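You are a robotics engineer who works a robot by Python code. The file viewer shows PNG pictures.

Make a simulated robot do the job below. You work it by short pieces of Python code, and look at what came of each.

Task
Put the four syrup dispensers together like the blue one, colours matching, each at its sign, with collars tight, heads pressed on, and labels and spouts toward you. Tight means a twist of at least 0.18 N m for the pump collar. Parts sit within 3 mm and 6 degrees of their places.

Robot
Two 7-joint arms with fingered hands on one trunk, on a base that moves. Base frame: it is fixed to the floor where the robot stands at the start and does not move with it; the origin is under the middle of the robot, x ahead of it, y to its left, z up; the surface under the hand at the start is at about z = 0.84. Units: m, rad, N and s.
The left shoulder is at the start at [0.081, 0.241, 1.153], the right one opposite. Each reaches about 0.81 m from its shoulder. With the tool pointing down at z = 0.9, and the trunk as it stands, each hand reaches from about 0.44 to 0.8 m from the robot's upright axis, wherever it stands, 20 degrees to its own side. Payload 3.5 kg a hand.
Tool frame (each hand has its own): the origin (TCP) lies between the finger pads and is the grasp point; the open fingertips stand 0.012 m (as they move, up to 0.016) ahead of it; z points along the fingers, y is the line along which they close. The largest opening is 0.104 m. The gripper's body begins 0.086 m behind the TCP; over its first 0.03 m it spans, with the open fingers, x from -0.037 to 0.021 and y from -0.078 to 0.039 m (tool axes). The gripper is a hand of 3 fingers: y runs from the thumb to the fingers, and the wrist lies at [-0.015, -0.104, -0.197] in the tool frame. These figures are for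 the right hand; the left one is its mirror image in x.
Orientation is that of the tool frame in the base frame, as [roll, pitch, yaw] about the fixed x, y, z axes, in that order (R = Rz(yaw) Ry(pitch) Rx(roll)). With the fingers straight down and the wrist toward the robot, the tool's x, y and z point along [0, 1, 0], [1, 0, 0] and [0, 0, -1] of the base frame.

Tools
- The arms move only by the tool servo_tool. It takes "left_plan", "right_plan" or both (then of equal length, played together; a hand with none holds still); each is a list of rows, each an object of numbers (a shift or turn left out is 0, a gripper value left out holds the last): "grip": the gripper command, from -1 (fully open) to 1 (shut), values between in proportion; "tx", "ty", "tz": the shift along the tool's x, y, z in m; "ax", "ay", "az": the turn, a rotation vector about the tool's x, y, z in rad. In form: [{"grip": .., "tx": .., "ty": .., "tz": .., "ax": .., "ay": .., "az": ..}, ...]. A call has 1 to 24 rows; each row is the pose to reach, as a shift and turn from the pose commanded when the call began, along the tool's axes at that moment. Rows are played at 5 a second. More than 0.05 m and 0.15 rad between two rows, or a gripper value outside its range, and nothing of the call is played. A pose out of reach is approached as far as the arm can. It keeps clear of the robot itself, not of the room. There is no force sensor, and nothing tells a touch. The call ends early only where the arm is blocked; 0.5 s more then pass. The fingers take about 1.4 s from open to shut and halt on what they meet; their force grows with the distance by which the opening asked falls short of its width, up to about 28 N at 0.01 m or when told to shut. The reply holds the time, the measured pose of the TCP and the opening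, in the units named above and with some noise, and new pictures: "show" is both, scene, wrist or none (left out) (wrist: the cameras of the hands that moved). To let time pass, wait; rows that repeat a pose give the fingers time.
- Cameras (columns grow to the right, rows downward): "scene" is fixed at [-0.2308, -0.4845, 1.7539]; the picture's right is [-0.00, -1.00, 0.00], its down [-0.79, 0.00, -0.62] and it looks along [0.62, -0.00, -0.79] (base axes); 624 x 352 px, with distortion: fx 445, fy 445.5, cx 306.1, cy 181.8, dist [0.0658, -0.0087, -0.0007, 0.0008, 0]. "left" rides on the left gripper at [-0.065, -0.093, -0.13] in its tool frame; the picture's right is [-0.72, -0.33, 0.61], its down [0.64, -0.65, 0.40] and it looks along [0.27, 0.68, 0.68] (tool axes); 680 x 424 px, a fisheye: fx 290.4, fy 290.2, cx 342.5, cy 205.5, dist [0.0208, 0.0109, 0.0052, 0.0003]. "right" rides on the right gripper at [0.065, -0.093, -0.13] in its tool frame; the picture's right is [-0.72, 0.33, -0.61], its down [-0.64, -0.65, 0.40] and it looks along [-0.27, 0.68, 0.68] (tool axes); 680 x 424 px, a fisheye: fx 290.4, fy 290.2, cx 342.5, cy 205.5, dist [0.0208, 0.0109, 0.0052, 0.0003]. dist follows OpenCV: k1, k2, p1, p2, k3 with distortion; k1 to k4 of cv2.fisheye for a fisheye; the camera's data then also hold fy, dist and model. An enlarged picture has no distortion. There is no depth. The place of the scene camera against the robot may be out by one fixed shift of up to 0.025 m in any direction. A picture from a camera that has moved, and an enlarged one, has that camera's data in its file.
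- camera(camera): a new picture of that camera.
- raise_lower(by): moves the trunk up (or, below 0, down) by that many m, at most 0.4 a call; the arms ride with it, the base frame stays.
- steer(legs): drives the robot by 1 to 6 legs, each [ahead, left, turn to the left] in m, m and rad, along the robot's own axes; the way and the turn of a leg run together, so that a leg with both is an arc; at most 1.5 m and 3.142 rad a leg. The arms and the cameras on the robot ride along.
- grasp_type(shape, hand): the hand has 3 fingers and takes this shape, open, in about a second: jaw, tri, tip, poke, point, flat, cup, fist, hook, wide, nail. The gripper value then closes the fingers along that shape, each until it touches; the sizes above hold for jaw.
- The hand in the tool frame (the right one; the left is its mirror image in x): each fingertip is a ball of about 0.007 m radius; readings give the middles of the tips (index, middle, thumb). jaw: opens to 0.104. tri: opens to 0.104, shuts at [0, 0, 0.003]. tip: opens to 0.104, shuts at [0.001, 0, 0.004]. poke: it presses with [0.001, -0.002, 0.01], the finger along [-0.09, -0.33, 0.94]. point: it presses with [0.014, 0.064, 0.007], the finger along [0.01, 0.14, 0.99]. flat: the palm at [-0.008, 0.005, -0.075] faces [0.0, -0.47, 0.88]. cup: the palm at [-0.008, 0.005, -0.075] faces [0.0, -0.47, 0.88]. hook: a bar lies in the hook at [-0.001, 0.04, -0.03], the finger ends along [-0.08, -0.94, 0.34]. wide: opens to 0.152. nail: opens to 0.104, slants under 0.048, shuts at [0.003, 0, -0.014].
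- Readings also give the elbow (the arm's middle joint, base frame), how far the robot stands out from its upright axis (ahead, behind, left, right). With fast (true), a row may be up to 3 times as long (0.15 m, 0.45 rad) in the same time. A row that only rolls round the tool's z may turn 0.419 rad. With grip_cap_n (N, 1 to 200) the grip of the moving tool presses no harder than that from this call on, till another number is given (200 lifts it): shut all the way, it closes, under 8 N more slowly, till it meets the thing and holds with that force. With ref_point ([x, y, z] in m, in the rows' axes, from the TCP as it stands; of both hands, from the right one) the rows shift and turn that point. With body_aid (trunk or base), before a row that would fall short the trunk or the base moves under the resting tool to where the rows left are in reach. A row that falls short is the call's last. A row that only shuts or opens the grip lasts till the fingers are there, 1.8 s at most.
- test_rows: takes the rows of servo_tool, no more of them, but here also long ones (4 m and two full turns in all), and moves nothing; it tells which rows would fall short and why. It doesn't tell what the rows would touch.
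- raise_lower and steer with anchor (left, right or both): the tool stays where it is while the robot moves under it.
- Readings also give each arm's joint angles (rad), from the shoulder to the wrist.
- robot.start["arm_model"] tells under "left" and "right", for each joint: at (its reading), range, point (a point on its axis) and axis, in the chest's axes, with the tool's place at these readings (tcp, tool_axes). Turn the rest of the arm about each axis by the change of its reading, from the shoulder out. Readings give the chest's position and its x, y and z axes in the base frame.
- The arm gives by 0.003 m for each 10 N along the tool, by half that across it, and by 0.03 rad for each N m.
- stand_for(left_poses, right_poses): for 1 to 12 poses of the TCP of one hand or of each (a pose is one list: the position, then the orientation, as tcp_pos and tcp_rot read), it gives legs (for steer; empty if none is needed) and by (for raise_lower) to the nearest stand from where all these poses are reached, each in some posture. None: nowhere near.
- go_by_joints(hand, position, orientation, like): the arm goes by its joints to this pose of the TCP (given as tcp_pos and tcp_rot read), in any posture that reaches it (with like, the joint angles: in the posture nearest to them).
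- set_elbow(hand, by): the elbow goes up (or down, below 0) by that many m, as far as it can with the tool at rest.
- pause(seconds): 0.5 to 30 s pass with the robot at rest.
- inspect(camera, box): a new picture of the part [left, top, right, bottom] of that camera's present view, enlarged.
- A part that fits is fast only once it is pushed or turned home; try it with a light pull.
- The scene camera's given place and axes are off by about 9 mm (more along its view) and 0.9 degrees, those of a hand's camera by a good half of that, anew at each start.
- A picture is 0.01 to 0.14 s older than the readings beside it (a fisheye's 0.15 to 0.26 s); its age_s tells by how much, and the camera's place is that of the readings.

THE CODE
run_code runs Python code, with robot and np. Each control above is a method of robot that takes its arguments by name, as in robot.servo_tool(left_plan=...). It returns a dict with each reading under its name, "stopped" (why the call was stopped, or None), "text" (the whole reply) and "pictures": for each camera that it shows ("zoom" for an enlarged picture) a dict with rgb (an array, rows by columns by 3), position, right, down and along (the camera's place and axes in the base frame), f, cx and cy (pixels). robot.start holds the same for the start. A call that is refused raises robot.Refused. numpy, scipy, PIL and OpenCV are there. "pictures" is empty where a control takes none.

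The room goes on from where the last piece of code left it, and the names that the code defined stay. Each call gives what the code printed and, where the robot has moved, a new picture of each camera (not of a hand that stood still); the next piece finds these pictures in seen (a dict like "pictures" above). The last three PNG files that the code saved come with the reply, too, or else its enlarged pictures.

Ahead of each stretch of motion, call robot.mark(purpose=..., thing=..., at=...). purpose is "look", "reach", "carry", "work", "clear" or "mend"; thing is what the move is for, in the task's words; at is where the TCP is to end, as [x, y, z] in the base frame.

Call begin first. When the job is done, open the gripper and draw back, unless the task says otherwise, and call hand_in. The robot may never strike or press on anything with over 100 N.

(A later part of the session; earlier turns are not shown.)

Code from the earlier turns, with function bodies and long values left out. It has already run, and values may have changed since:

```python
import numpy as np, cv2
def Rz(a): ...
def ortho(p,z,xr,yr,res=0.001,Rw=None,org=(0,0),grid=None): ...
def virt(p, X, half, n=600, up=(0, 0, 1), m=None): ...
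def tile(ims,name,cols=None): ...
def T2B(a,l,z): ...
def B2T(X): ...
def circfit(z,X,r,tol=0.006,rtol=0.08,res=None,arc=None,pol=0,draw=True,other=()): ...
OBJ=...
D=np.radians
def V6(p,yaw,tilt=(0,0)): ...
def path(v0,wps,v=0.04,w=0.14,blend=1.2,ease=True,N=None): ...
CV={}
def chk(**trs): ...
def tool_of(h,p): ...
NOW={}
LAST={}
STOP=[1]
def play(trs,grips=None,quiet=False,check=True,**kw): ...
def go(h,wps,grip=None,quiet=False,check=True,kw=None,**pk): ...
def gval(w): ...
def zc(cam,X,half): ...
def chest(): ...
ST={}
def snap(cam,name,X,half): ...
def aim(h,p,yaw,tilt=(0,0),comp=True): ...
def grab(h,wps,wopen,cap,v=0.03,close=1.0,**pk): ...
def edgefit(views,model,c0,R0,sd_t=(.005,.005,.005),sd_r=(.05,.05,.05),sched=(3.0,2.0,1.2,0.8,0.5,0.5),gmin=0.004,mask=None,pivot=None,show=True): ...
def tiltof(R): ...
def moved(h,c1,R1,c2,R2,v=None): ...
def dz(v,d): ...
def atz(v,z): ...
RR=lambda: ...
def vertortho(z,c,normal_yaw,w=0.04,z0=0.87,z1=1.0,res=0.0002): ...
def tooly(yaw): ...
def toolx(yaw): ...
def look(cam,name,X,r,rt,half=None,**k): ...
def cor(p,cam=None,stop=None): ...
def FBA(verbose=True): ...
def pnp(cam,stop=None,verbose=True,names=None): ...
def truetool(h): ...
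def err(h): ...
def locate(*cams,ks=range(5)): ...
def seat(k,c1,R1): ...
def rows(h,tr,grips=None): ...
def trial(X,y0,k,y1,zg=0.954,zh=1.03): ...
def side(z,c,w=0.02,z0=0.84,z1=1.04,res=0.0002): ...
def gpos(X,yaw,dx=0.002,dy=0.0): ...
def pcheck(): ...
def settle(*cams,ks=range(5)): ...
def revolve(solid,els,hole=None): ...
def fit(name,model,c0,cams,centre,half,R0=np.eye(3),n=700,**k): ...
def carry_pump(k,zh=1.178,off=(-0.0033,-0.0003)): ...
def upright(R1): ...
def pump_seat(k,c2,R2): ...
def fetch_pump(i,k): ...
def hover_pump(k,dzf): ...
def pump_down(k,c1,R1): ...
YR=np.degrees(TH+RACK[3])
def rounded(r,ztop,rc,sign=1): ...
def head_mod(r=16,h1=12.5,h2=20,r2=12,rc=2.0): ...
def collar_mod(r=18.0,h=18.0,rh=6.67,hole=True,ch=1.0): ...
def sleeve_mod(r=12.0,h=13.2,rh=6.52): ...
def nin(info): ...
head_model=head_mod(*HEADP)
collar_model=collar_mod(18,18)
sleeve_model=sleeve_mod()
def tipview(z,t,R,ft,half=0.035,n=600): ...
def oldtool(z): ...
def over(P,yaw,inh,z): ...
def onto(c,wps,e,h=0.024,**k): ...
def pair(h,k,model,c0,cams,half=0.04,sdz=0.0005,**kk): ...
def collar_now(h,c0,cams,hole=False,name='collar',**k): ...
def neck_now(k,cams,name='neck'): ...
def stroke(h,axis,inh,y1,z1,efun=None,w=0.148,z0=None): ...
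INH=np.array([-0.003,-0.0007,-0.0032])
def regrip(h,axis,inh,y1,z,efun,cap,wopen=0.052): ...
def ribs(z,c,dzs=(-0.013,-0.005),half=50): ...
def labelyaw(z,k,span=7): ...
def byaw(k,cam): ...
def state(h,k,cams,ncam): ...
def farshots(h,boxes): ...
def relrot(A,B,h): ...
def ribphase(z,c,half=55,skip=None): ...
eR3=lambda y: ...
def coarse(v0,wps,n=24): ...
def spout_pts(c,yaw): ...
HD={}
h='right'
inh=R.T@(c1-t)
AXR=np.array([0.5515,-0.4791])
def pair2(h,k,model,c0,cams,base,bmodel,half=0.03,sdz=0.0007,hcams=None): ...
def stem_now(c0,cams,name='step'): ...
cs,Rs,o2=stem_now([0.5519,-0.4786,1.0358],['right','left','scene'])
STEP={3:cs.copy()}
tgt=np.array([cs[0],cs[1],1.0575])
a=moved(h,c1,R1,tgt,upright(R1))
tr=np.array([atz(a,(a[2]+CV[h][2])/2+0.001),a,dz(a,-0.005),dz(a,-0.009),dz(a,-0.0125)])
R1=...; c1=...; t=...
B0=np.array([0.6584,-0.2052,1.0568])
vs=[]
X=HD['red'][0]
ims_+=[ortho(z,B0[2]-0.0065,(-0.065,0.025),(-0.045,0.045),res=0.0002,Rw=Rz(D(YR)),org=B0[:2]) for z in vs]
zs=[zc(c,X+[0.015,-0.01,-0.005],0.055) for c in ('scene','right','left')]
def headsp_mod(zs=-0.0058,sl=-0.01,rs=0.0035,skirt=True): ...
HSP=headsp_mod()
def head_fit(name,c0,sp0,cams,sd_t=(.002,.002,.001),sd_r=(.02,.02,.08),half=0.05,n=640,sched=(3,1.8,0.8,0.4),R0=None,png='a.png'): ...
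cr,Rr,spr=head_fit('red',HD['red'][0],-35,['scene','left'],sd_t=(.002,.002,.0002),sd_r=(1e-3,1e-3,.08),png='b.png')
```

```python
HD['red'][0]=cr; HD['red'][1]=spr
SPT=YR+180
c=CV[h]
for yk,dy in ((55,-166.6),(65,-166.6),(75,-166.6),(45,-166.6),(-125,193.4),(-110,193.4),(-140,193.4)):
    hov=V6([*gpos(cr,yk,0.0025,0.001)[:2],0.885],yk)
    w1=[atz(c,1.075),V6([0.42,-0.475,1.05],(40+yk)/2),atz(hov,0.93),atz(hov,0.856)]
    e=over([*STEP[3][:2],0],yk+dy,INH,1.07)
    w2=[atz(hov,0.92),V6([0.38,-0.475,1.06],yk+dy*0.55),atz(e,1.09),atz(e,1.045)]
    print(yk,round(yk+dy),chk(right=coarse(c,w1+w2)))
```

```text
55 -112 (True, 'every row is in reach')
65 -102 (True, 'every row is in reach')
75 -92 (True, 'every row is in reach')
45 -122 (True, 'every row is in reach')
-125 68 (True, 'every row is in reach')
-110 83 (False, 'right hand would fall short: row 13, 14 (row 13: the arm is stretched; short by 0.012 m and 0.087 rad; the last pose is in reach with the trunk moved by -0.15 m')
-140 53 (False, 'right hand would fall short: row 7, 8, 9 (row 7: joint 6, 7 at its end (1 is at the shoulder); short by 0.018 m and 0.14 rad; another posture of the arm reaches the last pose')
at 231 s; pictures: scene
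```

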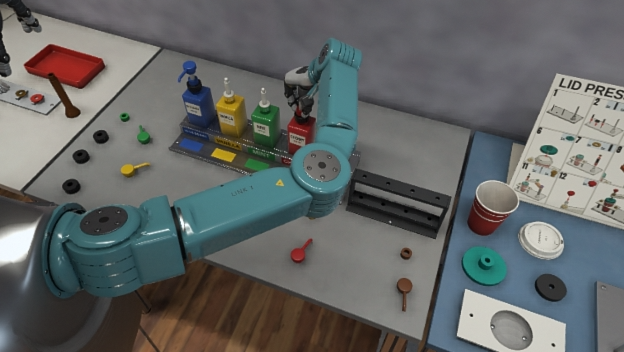

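```python
yk=58; c=CV[h].copy(); hov=V6([*gpos(cr,yk,0.0025,0.001)[:2],0.884],yk)
up=atz(c,1.075); up[4:]=0
tr=np.vstack([c,path(c,[up,V6([0.47,-0.475,1.07],46),V6([0.33,-0.474,0.985],55),atz(hov,0.925),hov],v=0.042,blend=0.9)])
print(np.round(np.c_[tr[:,:3],np.degrees(tr[:,3])],3))
robot.mark(purpose='clear',thing='red sleeve',at=[float(x) for x in up[:3]])
play({h:tr[:1]},{h:gval(0.046)})
robot.mark(purpose='reach',thing='red head',at=[float(cr[0]),float(cr[1]),0.857])
play({h:tr[1:]},{h:[gval(0.046)]*4+[gval(0.056)]})
settle('right','left','scene')
c1,R1,sp=head_fit('red',cr,spr,['right','scene'],sd_t=(.002,.002,.0002),sd_r=(1e-3,1e-3,.03))
t,R=truetool(h); print(R.T@(c1-t))
```

```text
[[ 0.551 -0.476  1.015 40.   ]
 [ 0.551 -0.476  1.034 40.   ]
 [ 0.54  -0.476  1.066 40.798]
 [ 0.5   -0.475  1.072 43.742]
 [ 0.46  -0.475  1.062 46.567]
 [ 0.424 -0.475  1.042 48.944]
 [ 0.389 -0.474  1.021 51.211]
 [ 0.354 -0.474  0.999 53.46 ]
 [ 0.319 -0.473  0.977 55.3  ]
 [ 0.286 -0.472  0.953 56.618]
 [ 0.257 -0.471  0.924 57.668]
 [ 0.248 -0.471  0.896 57.999]
 [ 0.248 -0.471  0.884 58.   ]]
right tcp [ 0.551  -0.4761  1.0162] -cmd mm [0.1 0.2 0.9] rot mrad [2.1 0.2 1.5] yaw 40.0 open 0.0426 q [1.379, 1.169, -1.148, 1.143, 1.868, -1.164, -0.845] t 232.1
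right tcp [ 0.2483 -0.4682  0.8854] -cmd mm [0.4 2.3 1.4] rot mrad [ 1.8 -5.1  1. ] yaw 58.0 open 0.0544 q [1.3, 1.937, -1.827, 1.908, 2.332, -0.771, -1.607] t 234.9
right settled: true-cmd [0.5 2.  1.6] [ 0.7 -3.5  0.3] pnp [ 0.2  0.3  0.  -0.8 -0.5  0.6] 1
left settled: true-cmd [-1.1 -0.3  1.1] [ 1.3  0.1 -2. ] pnp [-0.5  0.2 -0.1  0.3 -0.7  1.8] 5
red [ 0.2495 -0.473   0.8612] spout -33.3 tilt [ 0. -0.] inliers [(62, 86), (37, 84)] sd [0.1  0.04 0.15 1.   0.99 2.64]
[-0.0033 -0.0032  0.0244]
at 235 s; pictures: scene, right, a.png
```

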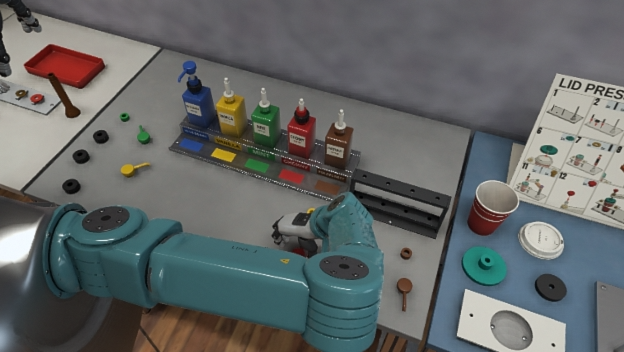

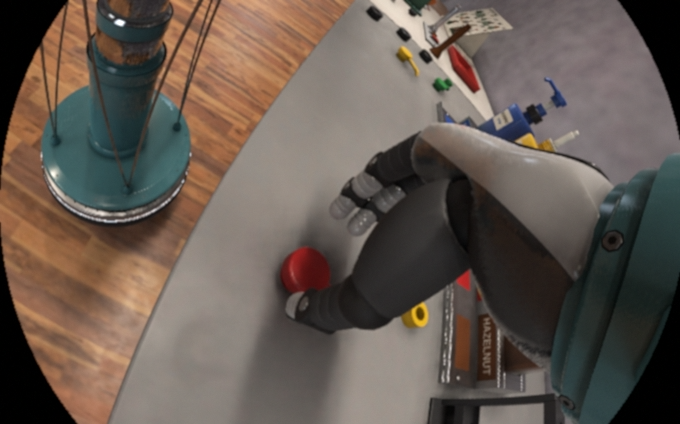

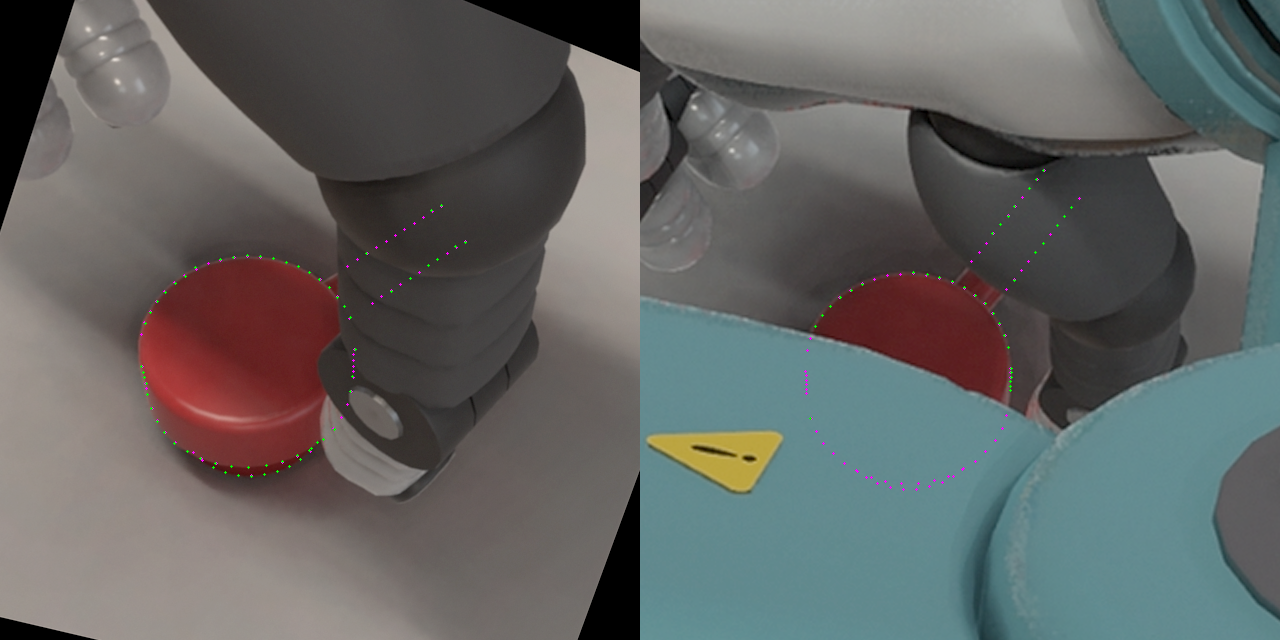

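```python
g=aim(h,[*gpos(c1,yk,0.0028,0.001)[:2],0.8588],yk); g[4:]=0
grab(h,[g],0.05,20)
settle('right')
c1,R1,ov=fit('red',head_model,[*c1[:2],0.861],['right'],-0.008,0.032,n=600,sd_t=(.003,.003,.0005),sd_r=(.02,.02,1e-4),sched=(2.5,1.5,0.8,0.4)); tile(ov,'a.png')
t,R=truetool(h); inh=R.T@(c1-t); print(inh,LAST['right_fingertips'],LAST['right_opening'])
```

```text
right tcp [ 0.2481 -0.4717  0.859 ] -cmd mm [0.9 1.1 1.8] rot mrad [ 1.7 -3.3  2. ] yaw 58.0 open 0.0233 q [1.316, 1.883, -1.923, 1.85, 2.382, -0.717, -1.693] t 237.8
right settled: true-cmd [1.  1.1 1.9] [ 1.7 -3.6  2.1] pnp [0. 0. 0. 0. 0. 0.] 0
red [ 0.2503 -0.4742  0.8607] tilt [-4.7 22.2] inliers [(50, 66)] sd [ 0.2   0.14  0.3  10.9   8.06  0.1 ]
[-0.0031 -0.001  -0.0016] [[0.0059, 0.0164, 0.0037], [-0.0104, 0.0181, 0.0046], [-0.0001, -0.0208, 0.0038]] 0.0229
at 238 s; pictures: scene, right, a.png
```

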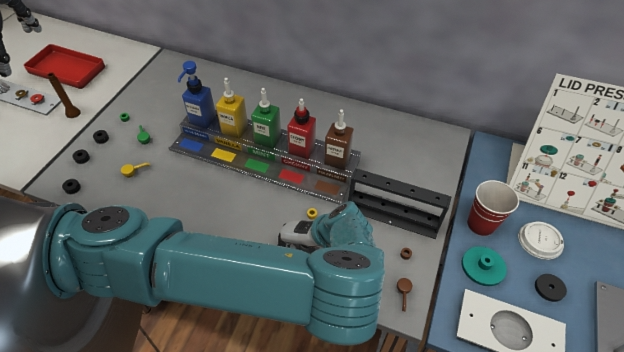

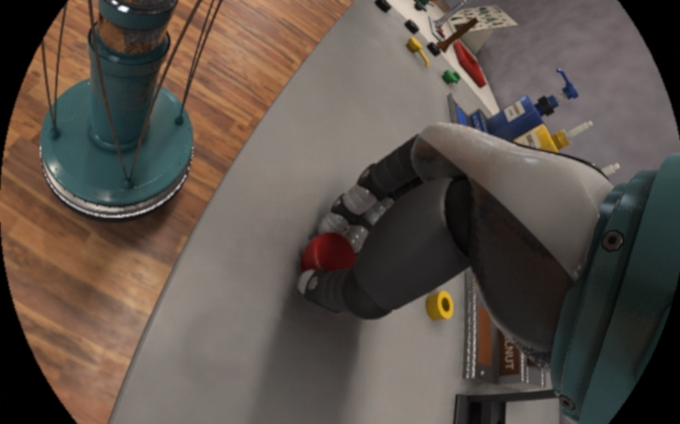

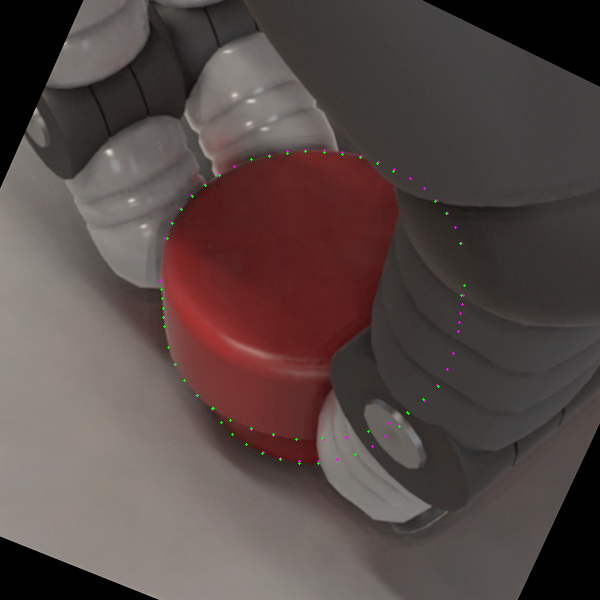

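```python
dy=SPT-360-spr; yp=yk+dy; c=CV[h].copy(); e=over([*STEP[3][:2],0],yp,inh,1.0675)
wps=[dz(c,0.04),V6([0.36,-0.475,1.02],yk+dy*0.45),V6([0.46,-0.478,1.09],yk+dy*0.8)]
tr=onto(c,wps,e,h=0.02,v=0.042,w=0.147)
print(chk(right=coarse(c,wps+[e,atz(e,1.045)])),len(tr)); print(np.round(np.c_[tr[:,:3],np.degrees(tr[:,3])],3))
robot.mark(purpose='carry',thing='red head onto the red pump stem',at=[float(e[0]),float(e[1]),1.055])
play({h:tr})
settle('right','left','scene'); t,R=truetool(h)
c1,R1,sp=head_fit('held',t+R@inh,SPT,['right','left','scene'],png='b.png')
cs,Rs,o2=stem_now(STEP[3],['right','left','scene']); tile(o2,'a.png')
print('in tool',R.T@(c1-t),'bottom - step',(c1+R1@[0,0,-0.021]-cs)*1e3)
```

```text
(True, 'every row is in reach') 25
[[   0.248   -0.473    0.876   57.357]
 [   0.258   -0.473    0.907   51.107]
 [   0.27    -0.473    0.922   42.702]
 [   0.283   -0.473    0.936   34.298]
 [   0.296   -0.474    0.95    25.893]
 [   0.308   -0.474    0.964   17.489]
 [   0.321   -0.474    0.977    9.084]
 [   0.333   -0.474    0.991    0.679]
 [   0.346   -0.475    1.005   -7.725]
 [   0.359   -0.475    1.018  -16.13 ]
 [   0.373   -0.475    1.029  -24.534]
 [   0.387   -0.476    1.039  -32.939]
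 [   0.402   -0.476    1.049  -41.343]
 [   0.416   -0.477    1.059  -49.748]
 [   0.431   -0.477    1.069  -58.152]
 [   0.445   -0.478    1.079  -66.557]
 [   0.462   -0.478    1.087  -74.962]
 [   0.483   -0.479    1.089  -83.366]
 [   0.507   -0.479    1.089  -91.771]
 [   0.531   -0.48     1.088 -100.175]
 [   0.547   -0.48     1.088 -106.058]
 [   0.555   -0.481    1.088 -108.58 ]
 [   0.555   -0.481    1.08  -108.58 ]
 [   0.555   -0.481    1.072 -108.58 ]
 [   0.555   -0.481    1.068 -108.58 ]]
right tcp [ 0.3861 -0.4748  1.04  ] -cmd mm [-1.3  1.   0.8] rot mrad [-2.5 -2.6 -4.2] yaw -32.9 open 0.0211 q [0.754, 1.854, -0.742, 2.265, 1.061, -1.114, 1.293] t 241.2
right tcp [ 0.5542 -0.4799  1.0686] -cmd mm [-0.3  0.7  1.1] rot mrad [-0.5 -4.4  0.4] yaw -108.6 open 0.0198 q [1.799, 0.756, -1.651, 1.04, 1.08, -1.955, 2.054] t 244.2
right settled: true-cmd [-0.4  0.9  1.2] [-0.2 -4.4  1.1] pnp [0. 0. 0. 0. 0. 0.] 0
left settled: true-cmd [-1.  -0.3  1.1] [ 1.3  0.2 -1.9] pnp [-0.5  0.2 -0.1  0.3 -0.8  1.8] 5
held [ 0.5516 -0.4785  1.0689] spout 159.6 tilt [  1.8 -33.5] inliers [(53, 88), (46, 94), (69, 92)] sd [0.05 0.07 0.04 6.5  3.36 1.91]
step [ 0.5517 -0.4784  1.0363] tilt [-1.9  1.4] inliers [(34, 58), (49, 58), (37, 58)] sd [0.05 0.04 0.07 2.85 3.19 0.1 ]
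in tool [-0.0028 -0.0003 -0.0002] bottom - step [ 0.6406 -0.137  11.673 ]
at 245 s; pictures: scene, right, b.png, a.png
```

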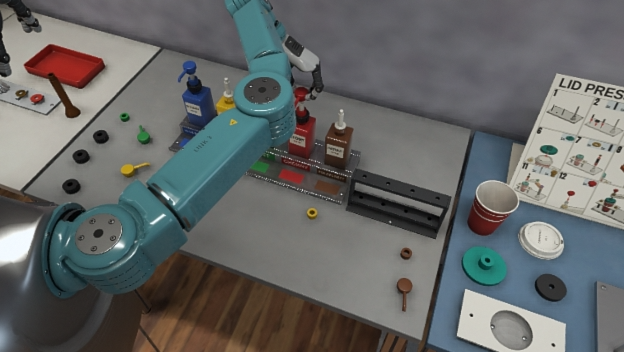

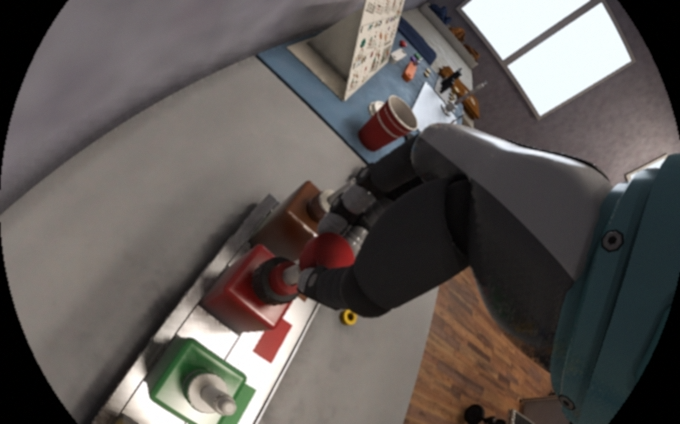

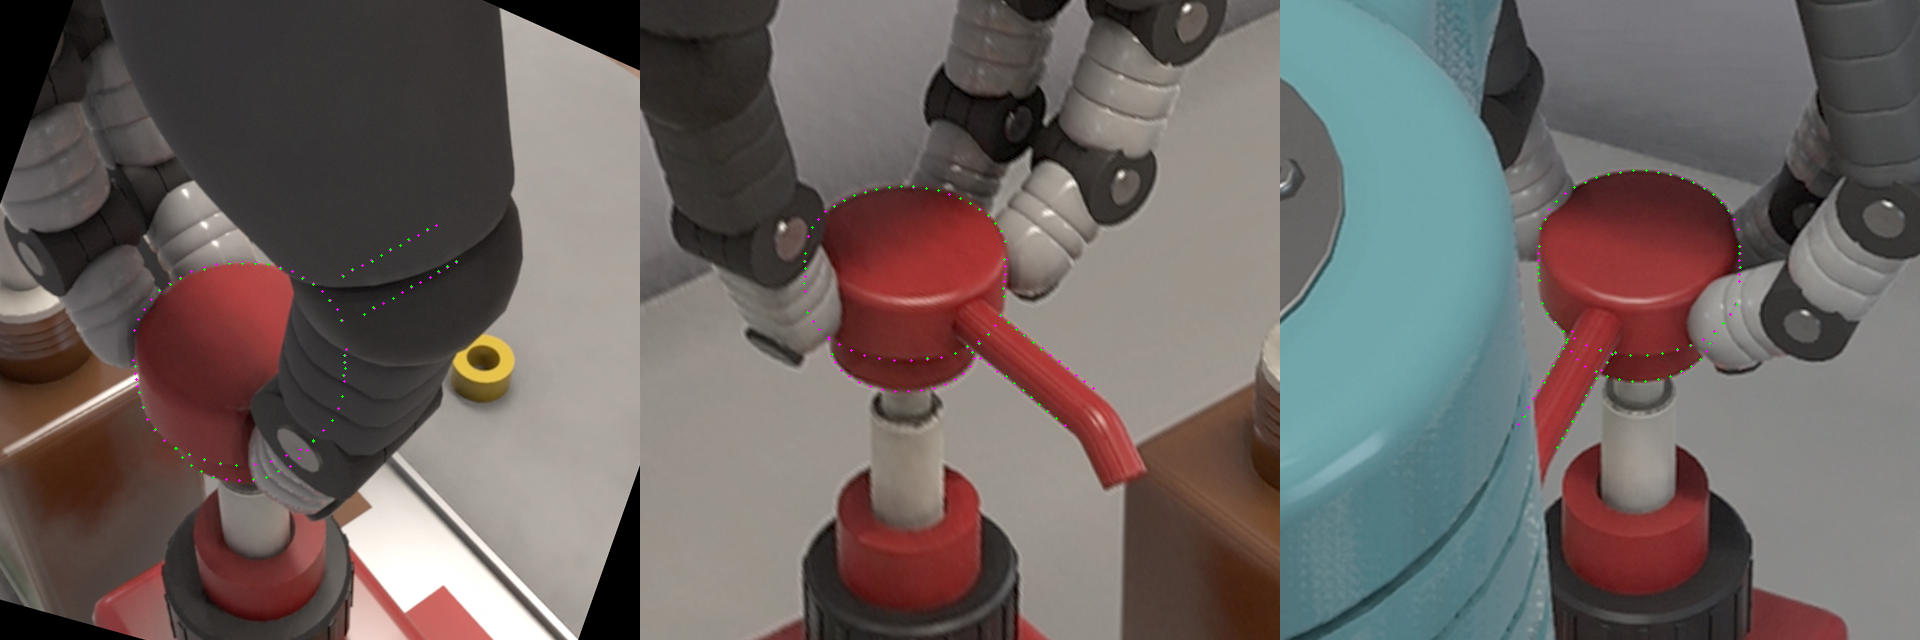

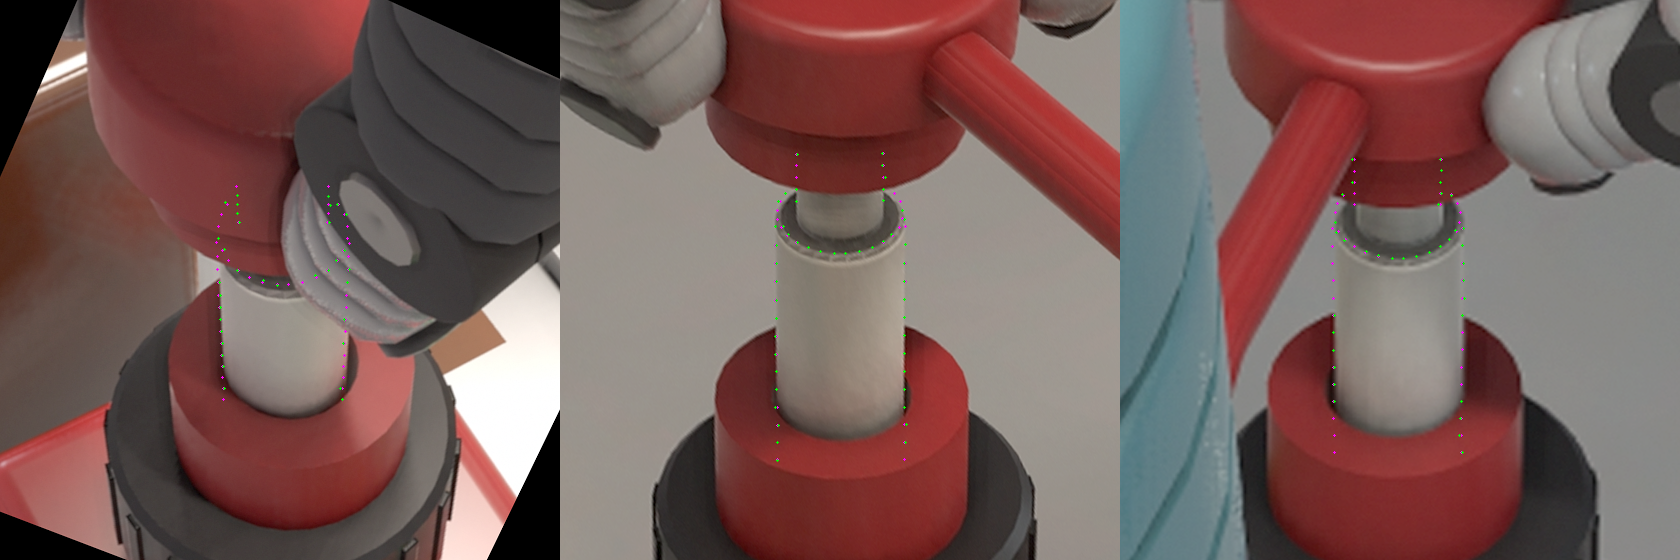

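```python
STEP[3]=cs.copy()
a=moved(h,c1,R1,np.array([cs[0],cs[1],1.0675]),Rz(D(SPT-0.9))); print(a-CV[h])
tr=np.array([a,a,dz(a,-0.003),dz(a,-0.006),dz(a,-0.0085)])
play({h:tr})
settle('right','left','scene'); t,R=truetool(h)
c1,R1,sp=head_fit('held',[cs[0],cs[1],1.059],SPT-0.9,['right','left','scene'],png='b.png')
print('in tool',R.T@(c1-t),'bottom - step',(c1+R1@[0,0,-0.021]-cs)*1e3,LAST['right_opening'])
```

```text
[ 0.      0.0001 -0.0015 -0.0314 -0.0007  0.0335]
right tcp [ 0.5537 -0.4784  1.0577] -cmd mm [-0.8  2.1  0.2] rot mrad [ 1.1 -0.   5.9] yaw -110.4 open 0.0196 q [1.775, 0.716, -1.653, 0.965, 1.08, -1.962, 2.039] t 246.2
right settled: true-cmd [-0.7  2.1  0.3] [ 1.1 -0.1  6.3] pnp [0. 0. 0. 0. 0. 0.] 0
left settled: true-cmd [-1.1 -0.4  1.1] [ 1.4  0.2 -1.9] pnp [-0.5  0.2 -0.1  0.2 -0.9  1.9] 5
held [ 0.5518 -0.4778  1.0589] spout 157.7 tilt [11.2 -4.1] inliers [(40, 86), (53, 94), (71, 92)] sd [0.06 0.07 0.05 5.77 3.42 1.92]
in tool [-0.0022  0.0001 -0.001 ] bottom - step [0.1721 0.8395 1.6214] 0.0202
at 247 s; pictures: scene, right, b.png
```

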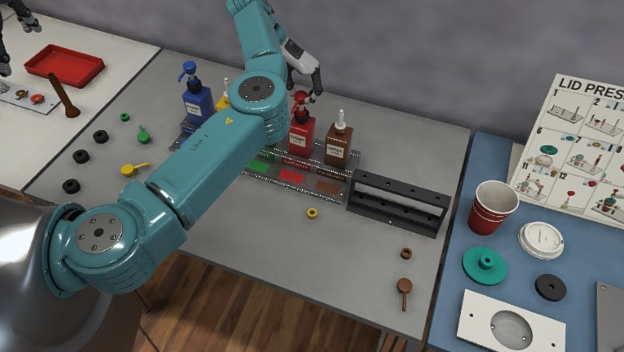

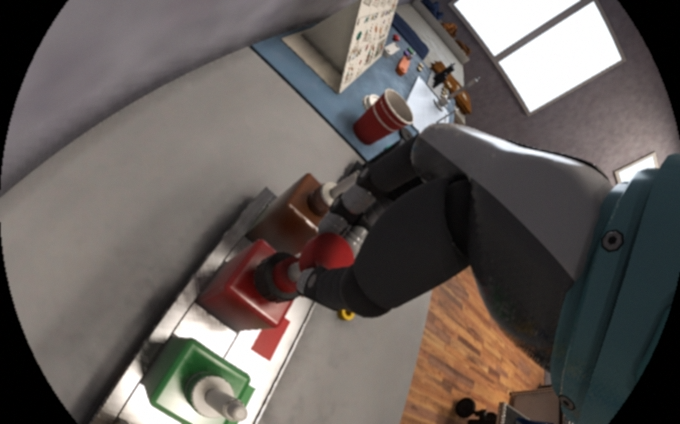

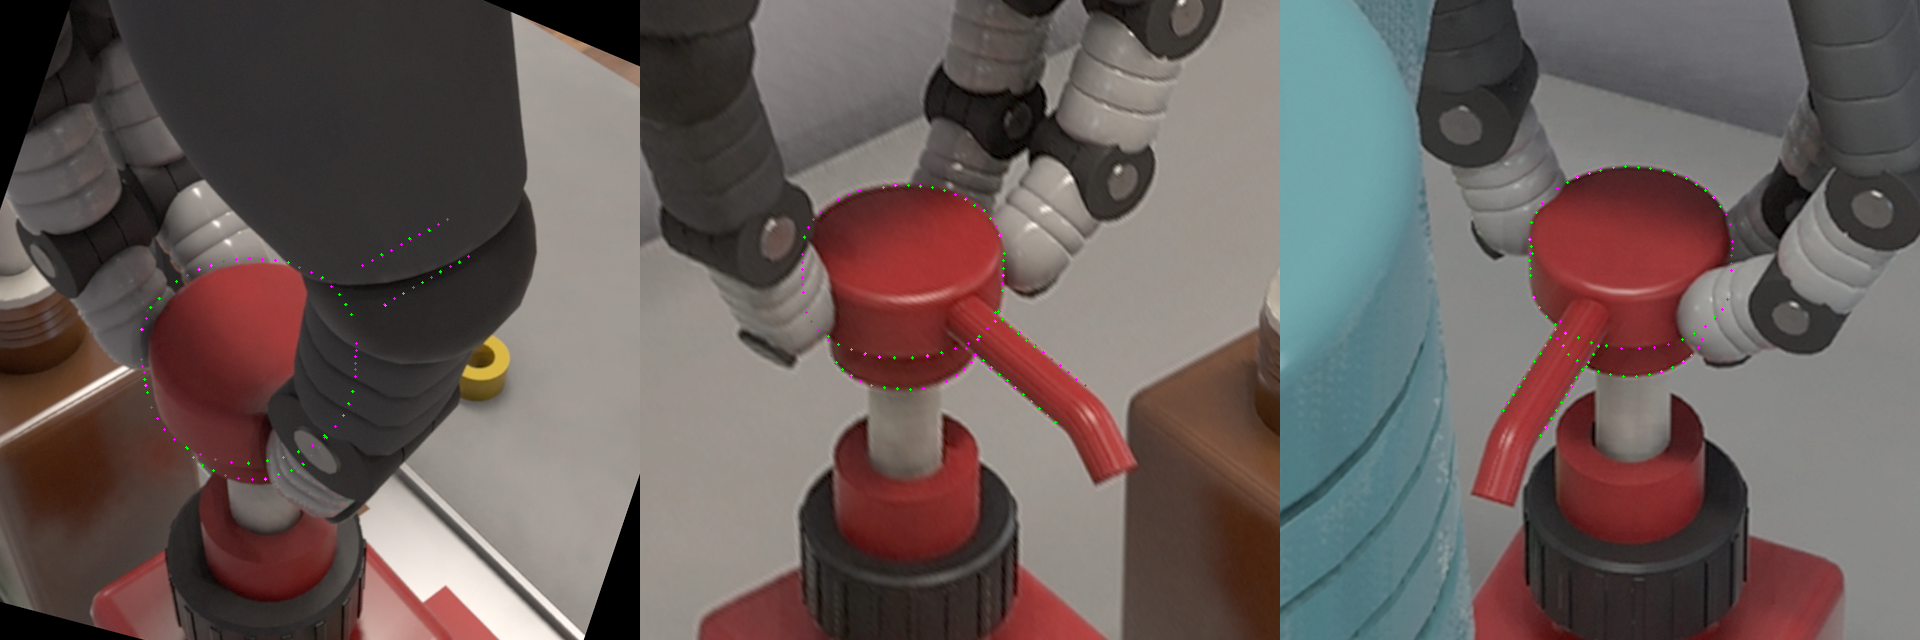

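```python
a=CV[h].copy(); a[1]-=0.0009
robot.mark(purpose='work',thing='press the red head home',at=[float(a[0]),float(a[1]),float(a[2]-0.002)])
play({h:np.array([dz(a,-0.002),dz(a,-0.004),dz(a,-0.0065)])})
settle('right','left','scene'); t,R=truetool(h)
c1,R1,sp=head_fit('held',[cs[0],cs[1],1.0575],SPT-0.9,['left','scene'],png='b.png')
print('in tool',R.T@(c1-t),'bottom - step',(c1+R1@[0,0,-0.021]-cs)*1e3,LAST['right_opening'],LAST['right_fingertips'])
```

```text
right tcp [ 0.5545 -0.4802  1.0551] -cmd mm [-0.   1.2  4.1] rot mrad [-0.7 -6.2  7.9] yaw -110.4 open 0.0209 q [1.768, 0.716, -1.651, 0.962, 1.077, -1.953, 2.04] t 247.8
right settled: true-cmd [0.  1.2 4.1] [-0.7 -6.1  8.5] pnp [0. 0. 0. 0. 0. 0.] 0
left settled: true-cmd [-1.4 -0.1  1.1] [ 1.1 -0.  -1.9] pnp [-0.5  0.2 -0.1  0.3 -0.8  1.8] 5
held [ 0.5516 -0.4785  1.0568] spout 156.9 tilt [10.  -3.1] inliers [(55, 94), (71, 92)] sd [0.09 0.07 0.06 5.81 3.53 1.99]
in tool [-0.0034 -0.0006 -0.0016] bottom - step [-0.0383  0.1283 -0.433 ] 0.0209 [[0.0049, 0.0159, 0.0039], [-0.0118, 0.0175, 0.0049], [0.0006, -0.0204, 0.0036]]
at 248 s; pictures: scene, b.png
```

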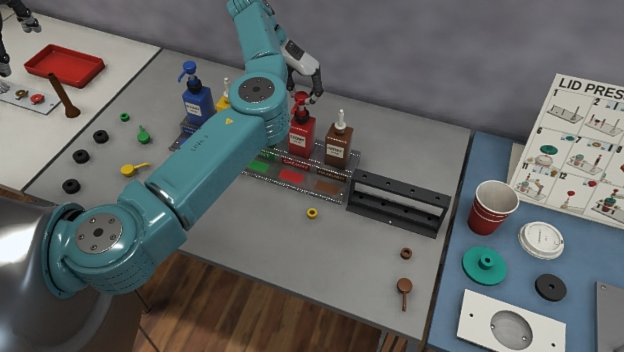

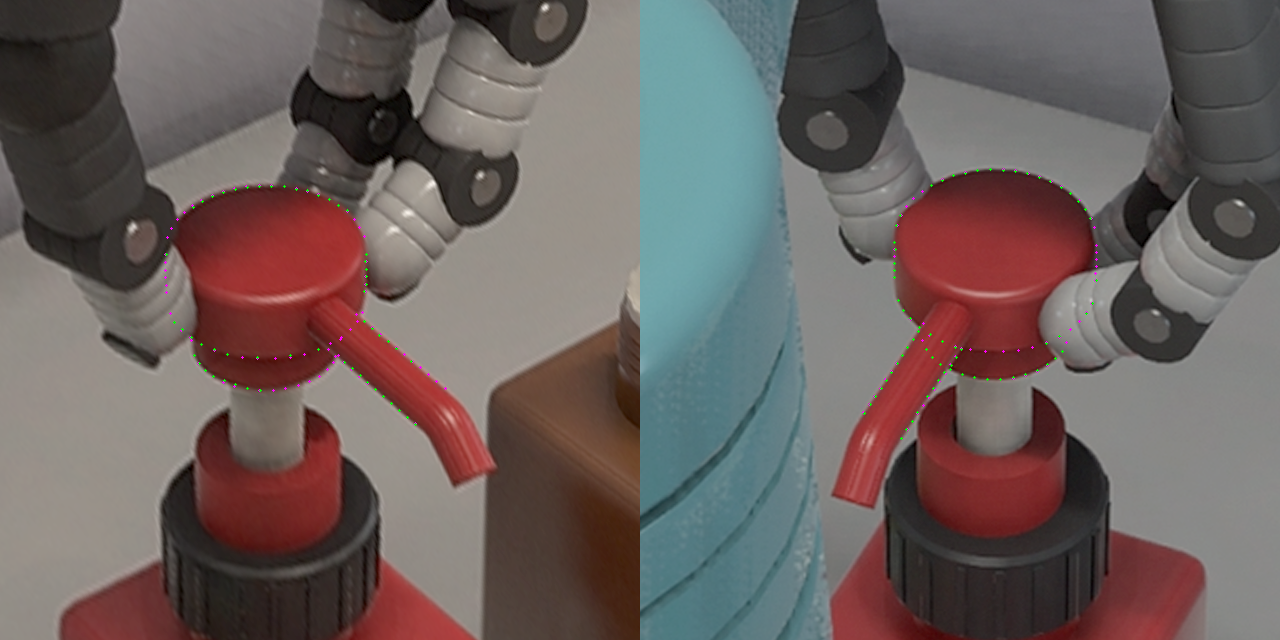

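```python
a=CV[h].copy(); z0=1.0551-0.0003
play({h:np.array([dz(a,-0.0025),dz(a,-0.0025)])})
robot.mark(purpose='work',thing='light pull on the red head',at=[float(a[0]),float(a[1]),z0+0.003])
play({h:np.array([atz(a,z0-0.002),atz(a,z0+0.001),atz(a,z0+0.003)])})
settle('right','left','scene'); t,R=truetool(h)
c1,R1,sp=head_fit('held',[cs[0],cs[1],1.0580],SPT-1.5,['left','scene'],sd_t=(.002,.002,.002),png='b.png')
print('in tool',R.T@(c1-t),LAST['right_opening'],LAST['right_fingertips'])
def low_mod():
    return revolve([(-18,0,18),(0,13.2,12),(13.2,34,6)],[('a',18,-17.9,4,72,10),('c',18.25,-15,-3,6),('a',17.4,-0.25,100,130,4),('a',12,13.2,5,140,12),('a',12,0.1,4,75,8),('c',12,1,12,5)])
LOW=low_mod()
c2,R2,ov=fit('low',LOW,[*AXR,1.002],['left','scene'],0.004,0.04,n=600,sd_t=(.002,.002,.002),sd_r=(.01,.01,1e-4),sched=(2.5,1.5,0.8,0.4)); tile(ov,'a.png'); print('head-collar',(c1-c2)*1e3)
```

```text
right tcp [ 0.5546 -0.4803  1.0548] -cmd mm [0.1 1.1 6.3] rot mrad [-1.6 -8.2  7.8] yaw -110.4 open 0.0207 q [1.766, 0.716, -1.649, 0.96, 1.075, -1.95, 2.04] t 248.7
right tcp [ 0.5535 -0.4809  1.0574] -cmd mm [-1.   0.5 -0.4] rot mrad [ 2.3 -1.6  5.6] yaw -110.4 open 0.0204 q [1.772, 0.717, -1.646, 0.965, 1.075, -1.962, 2.035] t 249.6
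right settled: true-cmd [-1.   0.5 -0.1] [ 1.5 -2.   5.3] pnp [0. 0. 0. 0. 0. 0.] 0
left settled: true-cmd [-1.  -0.7  1.2] [ 1.5  0.1 -1.7] pnp [-0.4  0.2 -0.1  0.1 -0.9  1.5] 4
held [ 0.5508 -0.4784  1.0587] spout 157.9 tilt [14.7 -8.7] inliers [(55, 94), (61, 92)] sd [0.09 0.07 0.07 6.31 3.88 2.08]
in tool [-0.0035 -0.0014 -0.0009] 0.0204 [[0.0052, 0.0161, 0.0036], [-0.0118, 0.0175, 0.0049], [-0.0004, -0.0214, 0.003]]
low [ 0.5506 -0.4782  1.0035] tilt [-20.9 -10.4] inliers [(61, 90), (53, 90)] sd [0.05 0.05 0.07 3.11 3.04 0.1 ]
head-collar [ 0.1289 -0.2095 55.1838]
at 250 s; pictures: scene, b.png, a.png
```

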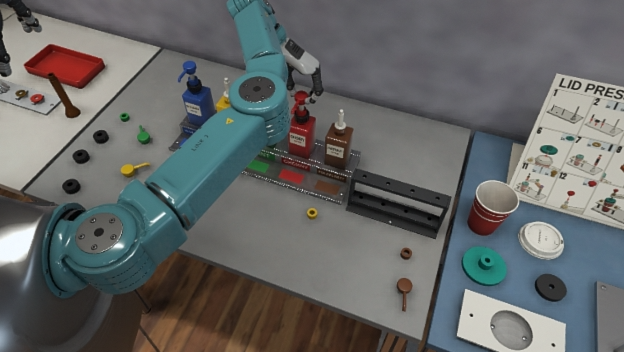

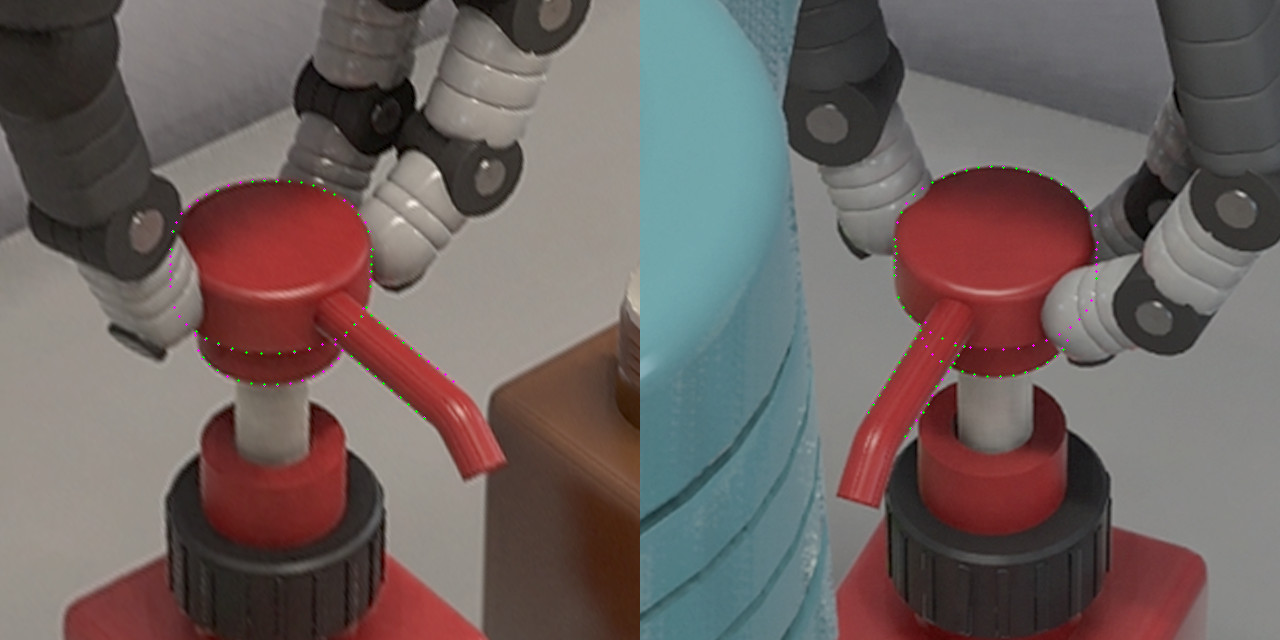

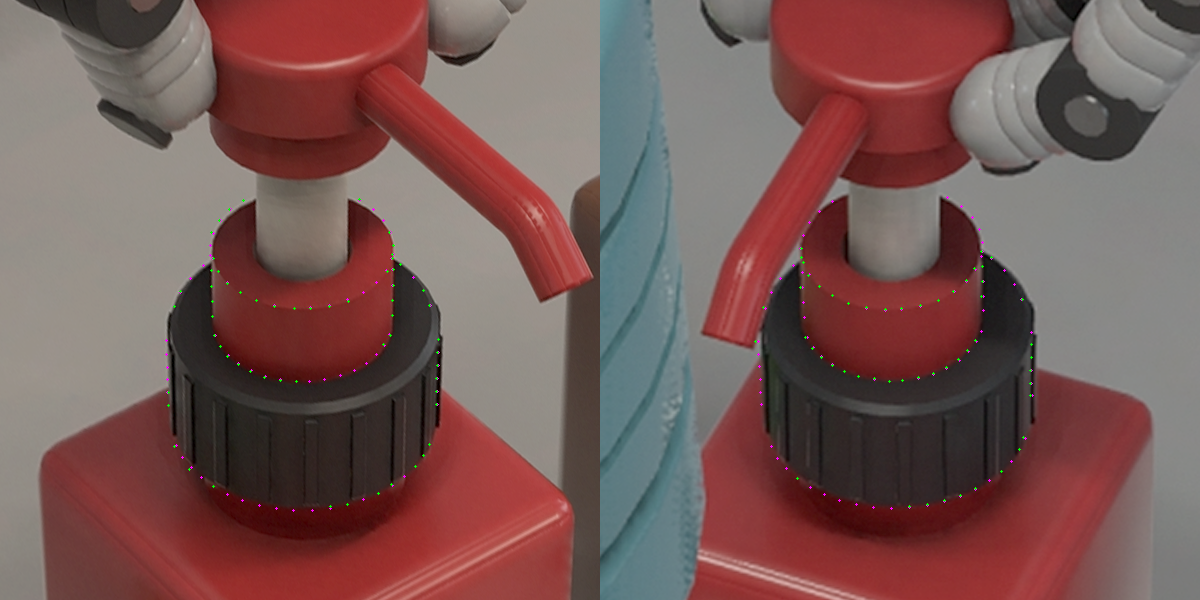

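```python
ims=[]
for n,p in (('col1',(0.611,0.069)),('col2',(0.541,0.099)),('col3',(0.44,0.09))):
    X=np.array([*p,0.858]); z=zc('left',X,0.04); f=circfit(z,X,0.00667,tol=0.009,rtol=0.05); X=f['c']
    c_,R_,ov=fit(n,collar_model,X,['left','scene'],-0.008,0.034,n=400,sd_t=(.003,.003,.0002),sd_r=(1e-4,1e-4,1e-4),sched=(3.5,2.5,1.5,0.8,0.4)); OBJ[n]=c_; ims+=ov
X=np.array([0.683,0.025,0.853]); z=zc('left',X,0.04); f=circfit(z,X,0.00652,tol=0.009,rtol=0.05); X=f['c']
c_,R_,ov=fit('sl_green',sleeve_model,X,['left','scene'],-0.006,0.03,n=400,sd_t=(.003,.003,.0002),sd_r=(1e-4,1e-4,1e-4),sched=(3.5,2.5,1.5,0.8,0.4)); OBJ['sl_green']=c_; ims+=ov
tile(ims,'a.png',4)
for n,s0,cams,png in (('yellow',-62,['left','scene'],'b.png'),('green',24,['left','scene'],'c.png'),('brown',172,['scene'],None)):
    c_,R_,s_=head_fit(n,HD[n][0],s0,cams,sd_t=(.002,.002,.0002),sd_r=(1e-3,1e-3,.08),png=png,n=450); HD[n][0]=c_; HD[n][1]=s_
for n in ('col1','col2','col3','sl_green','sl_yellow','sl_brown','m1','m2','m3','m4'): print(n,B2T(OBJ[n]))
for n in HD: print(n,B2T(HD[n][0]),HD[n][1])
```

```text
col1 [0.6127 0.0687 0.8577] tilt [0. 0.] inliers [(54, 74), (49, 74)] sd [0.08 0.06 0.12 0.1  0.1  0.1 ]
col2 [0.5416 0.0994 0.8575] tilt [ 0. -0.] inliers [(62, 74), (54, 74)] sd [0.07 0.06 0.11 0.1  0.1  0.1 ]
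col3 [0.4438 0.0927 0.858 ] tilt [-0.  0.] inliers [(43, 74), (57, 74)] sd [0.06 0.06 0.1  0.1  0.1  0.1 ]
sl_green [0.6912 0.0253 0.8526] tilt [-0.  0.] inliers [(56, 78), (61, 78)] sd [0.11 0.06 0.13 0.1  0.1  0.1 ]
yellow [ 0.4916 -0.0348  0.861 ] spout -62.2 tilt [-0.1  0.1] inliers [(63, 76), (55, 92)] sd [0.05 0.04 0.09 0.98 0.99 1.91]
green [ 0.6062 -0.0488  0.8608] spout 23.4 tilt [-0.2  0.2] inliers [(63, 82), (79, 84)] sd [0.07 0.04 0.09 0.99 0.98 1.66]
brown [ 0.1792 -0.7013  0.8613] spout 171.9 tilt [0. 0.] inliers [(66, 86)] sd [0.1  0.06 0.2  1.   1.   1.87]
col1 [0.5424 0.2932 0.8577]
col2 [0.4649 0.2951 0.8575]
col3 [0.3768 0.2522 0.858 ]
sl_green [0.6315 0.2824 0.8526]
sl_yellow [ 0.5287 -0.3311  0.853 ]
sl_brown [ 0.5098 -0.5674  0.853 ]
m1 [ 0.6893 -0.0408  0.9957]
m2 [ 0.6902 -0.1391  0.9957]
m3 [ 0.692  -0.2382  0.9957]
m4 [ 0.6919 -0.3356  0.9957]
red [ 0.4084 -0.3448  0.8611] -34.69627246114479
brown [ 0.4288 -0.5831  0.8613] 171.923214192718
yellow [0.4689 0.1519 0.861 ] -62.22914395754025
green [0.5804 0.1819 0.8608] 23.3819560960568
at 250 s; pictures: a.png, b.png, c.png
```

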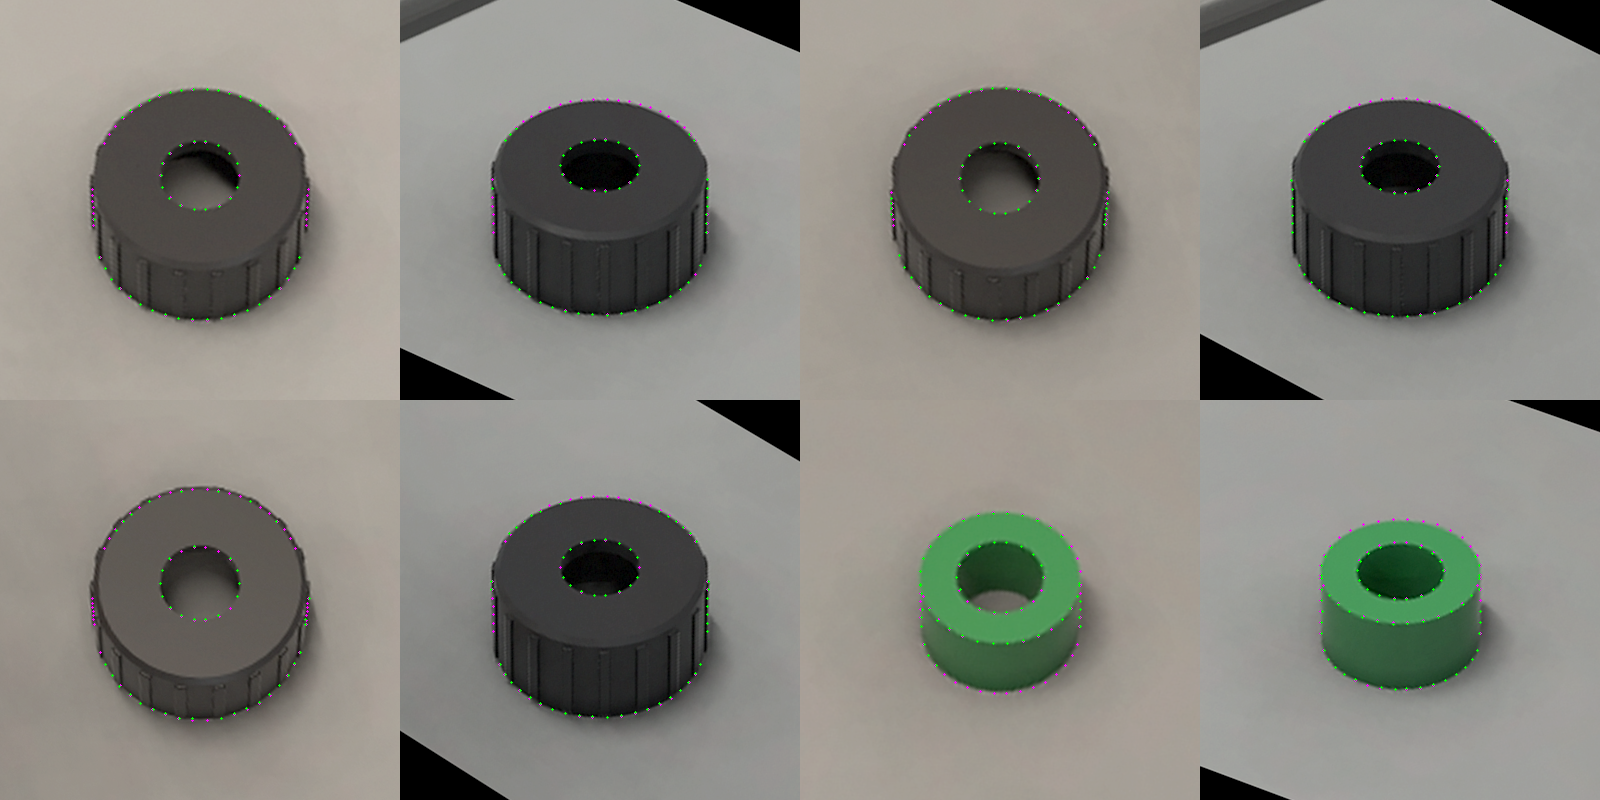

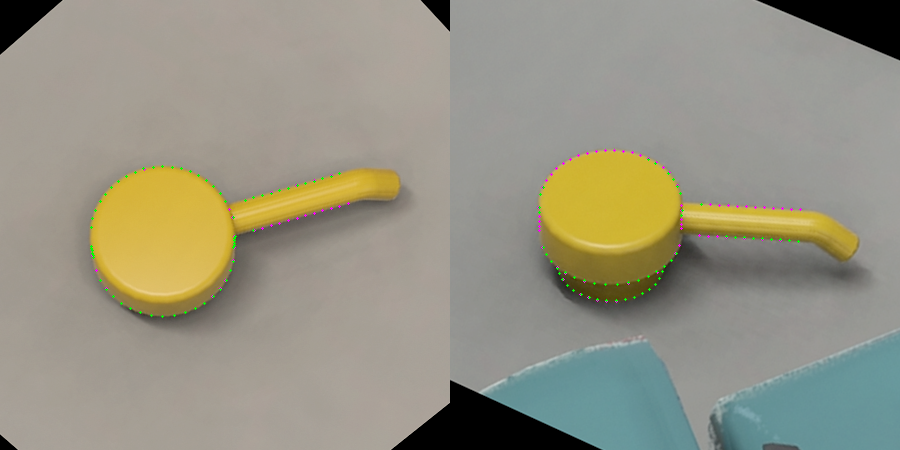

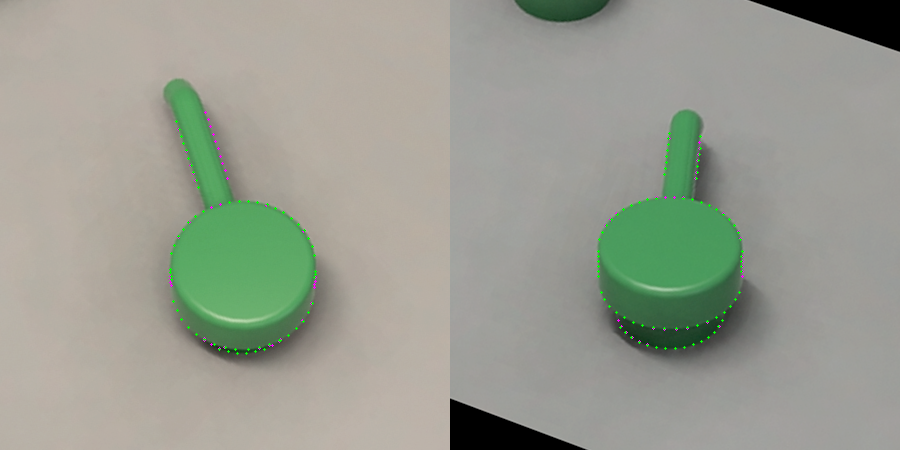

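```python
import re
def stand_tf(a0,l0,hd):
    o=T2B(a0,l0,0); return lambda P: Rz(D(-hd))@(np.array(P,float)-o)
def firstfail(h,tr):
    r=robot.test_rows(**{h+'_plan':rows(h,np.array(tr))}); tx=r['text']
    if 'fall short' not in tx: return None,''
    m=re.search(r'fall short: row (\d+)',tx); why=re.search(r'\(row \d+: ([^;]*)',tx); return int(m.group(1))-1,(why.group(1)[:28] if why else '')
def yawrange(h,P,y0,step=10):
    out=[]
    pre=list(coarse(CV[h],[V6([P[0],P[1],max(P[2],1.08)],y0),V6(P,y0)]))
    for s in (-1,1):
        n=24-len(pre); st=max(step,int(np.ceil(170/n/5))*5); tr=pre+[V6(P,y0+s*st*(i+1)) for i in range(n)]
        k,why=firstfail(h,tr)
        if k is None: out.append((y0+s*st*n,'+'))
        elif k<len(pre): return ('no',why)
        else: out.append((y0+s*st*(k-len(pre)),why))
    return out
def best(h,P,ys):
    for y in ys:
        r=yawrange(h,P,y)
        if r[0]!='no': return (r[0][0],r[1][0])
    return r
for (a0,l0,hd) in ((0.11,-0.315,-21.5),):
    tf=stand_tf(a0,l0,hd); print('stand',a0,l0,hd,T2B(a0,l0,0))
    for hh,lst in (('left',[('col1',0.8555),('col2',0.8555),('col3',0.8555),('sl_green',0.852),('sl_yellow',0.852),('Hyellow',0.858),('Hgreen',0.858),('m1',0.997),('m2',0.997),('m4',0.997),('m1',1.07),('m2',1.07),('m4',1.07)]),('right',[('sl_yellow',0.852),('sl_brown',0.852),('Hbrown',0.858),('m4',0.997),('m4',1.07),('m2',1.0),('m1',1.0)])):
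        for n,z in lst:
            P=HD[n[1:]][0] if n[0]=='H' else OBJ[n]; Q=tf([P[0],P[1],z]); print(hh,n,Q,best(hh,Q,(0,40,-40,-80) if hh=='left' else (0,-40,40,80)))
```

```text
stand 0.11 -0.315 -21.5 [-0.016  -0.3333  0.    ]
left col1 [0.4377 0.6044 0.8555] (-50, 160)
left col2 [0.3603 0.607  0.8555] (-80, 170)
left col3 [0.2717 0.5648 0.8555] (-170, 170)
left sl_green [0.5266 0.5928 0.852 ] (-20, 110)
left sl_yellow [ 0.4185 -0.0198  0.852 ] (-200, 100)
left Hyellow [0.3629 0.4637 0.858 ] (-180, 140)
left Hgreen [0.4747 0.4928 0.858 ] (-90, 170)
left m1 [0.5816 0.2691 0.997 ] (-110, 130)
left m2 [0.5817 0.1709 0.997 ] (-120, 120)
left m4 [ 0.5817 -0.0257  0.997 ] (-100, 60)
left m1 [0.5816 0.2691 1.07  ] (-110, 130)
left m2 [0.5817 0.1709 1.07  ] (-120, 120)
left m4 [ 0.5817 -0.0257  1.07  ] (-100, 60)
right sl_yellow [ 0.4185 -0.0198  0.852 ] (-90, 220)
right sl_brown [ 0.3976 -0.2559  0.852 ] (-100, 190)
right Hbrown [ 0.3165 -0.2708  0.858 ] (10, 240)
right m4 [ 0.5817 -0.0257  0.997 ] (-80, 110)
right m4 [ 0.5817 -0.0257  1.07  ] (20, 110)
right m2 [0.5817 0.1709 1.    ] ('no', 'the arm would meet the other')
right m1 [0.5816 0.2691 1.    ] ('no', 'the arm would meet the other')
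at 250 s; pictures: scene
```

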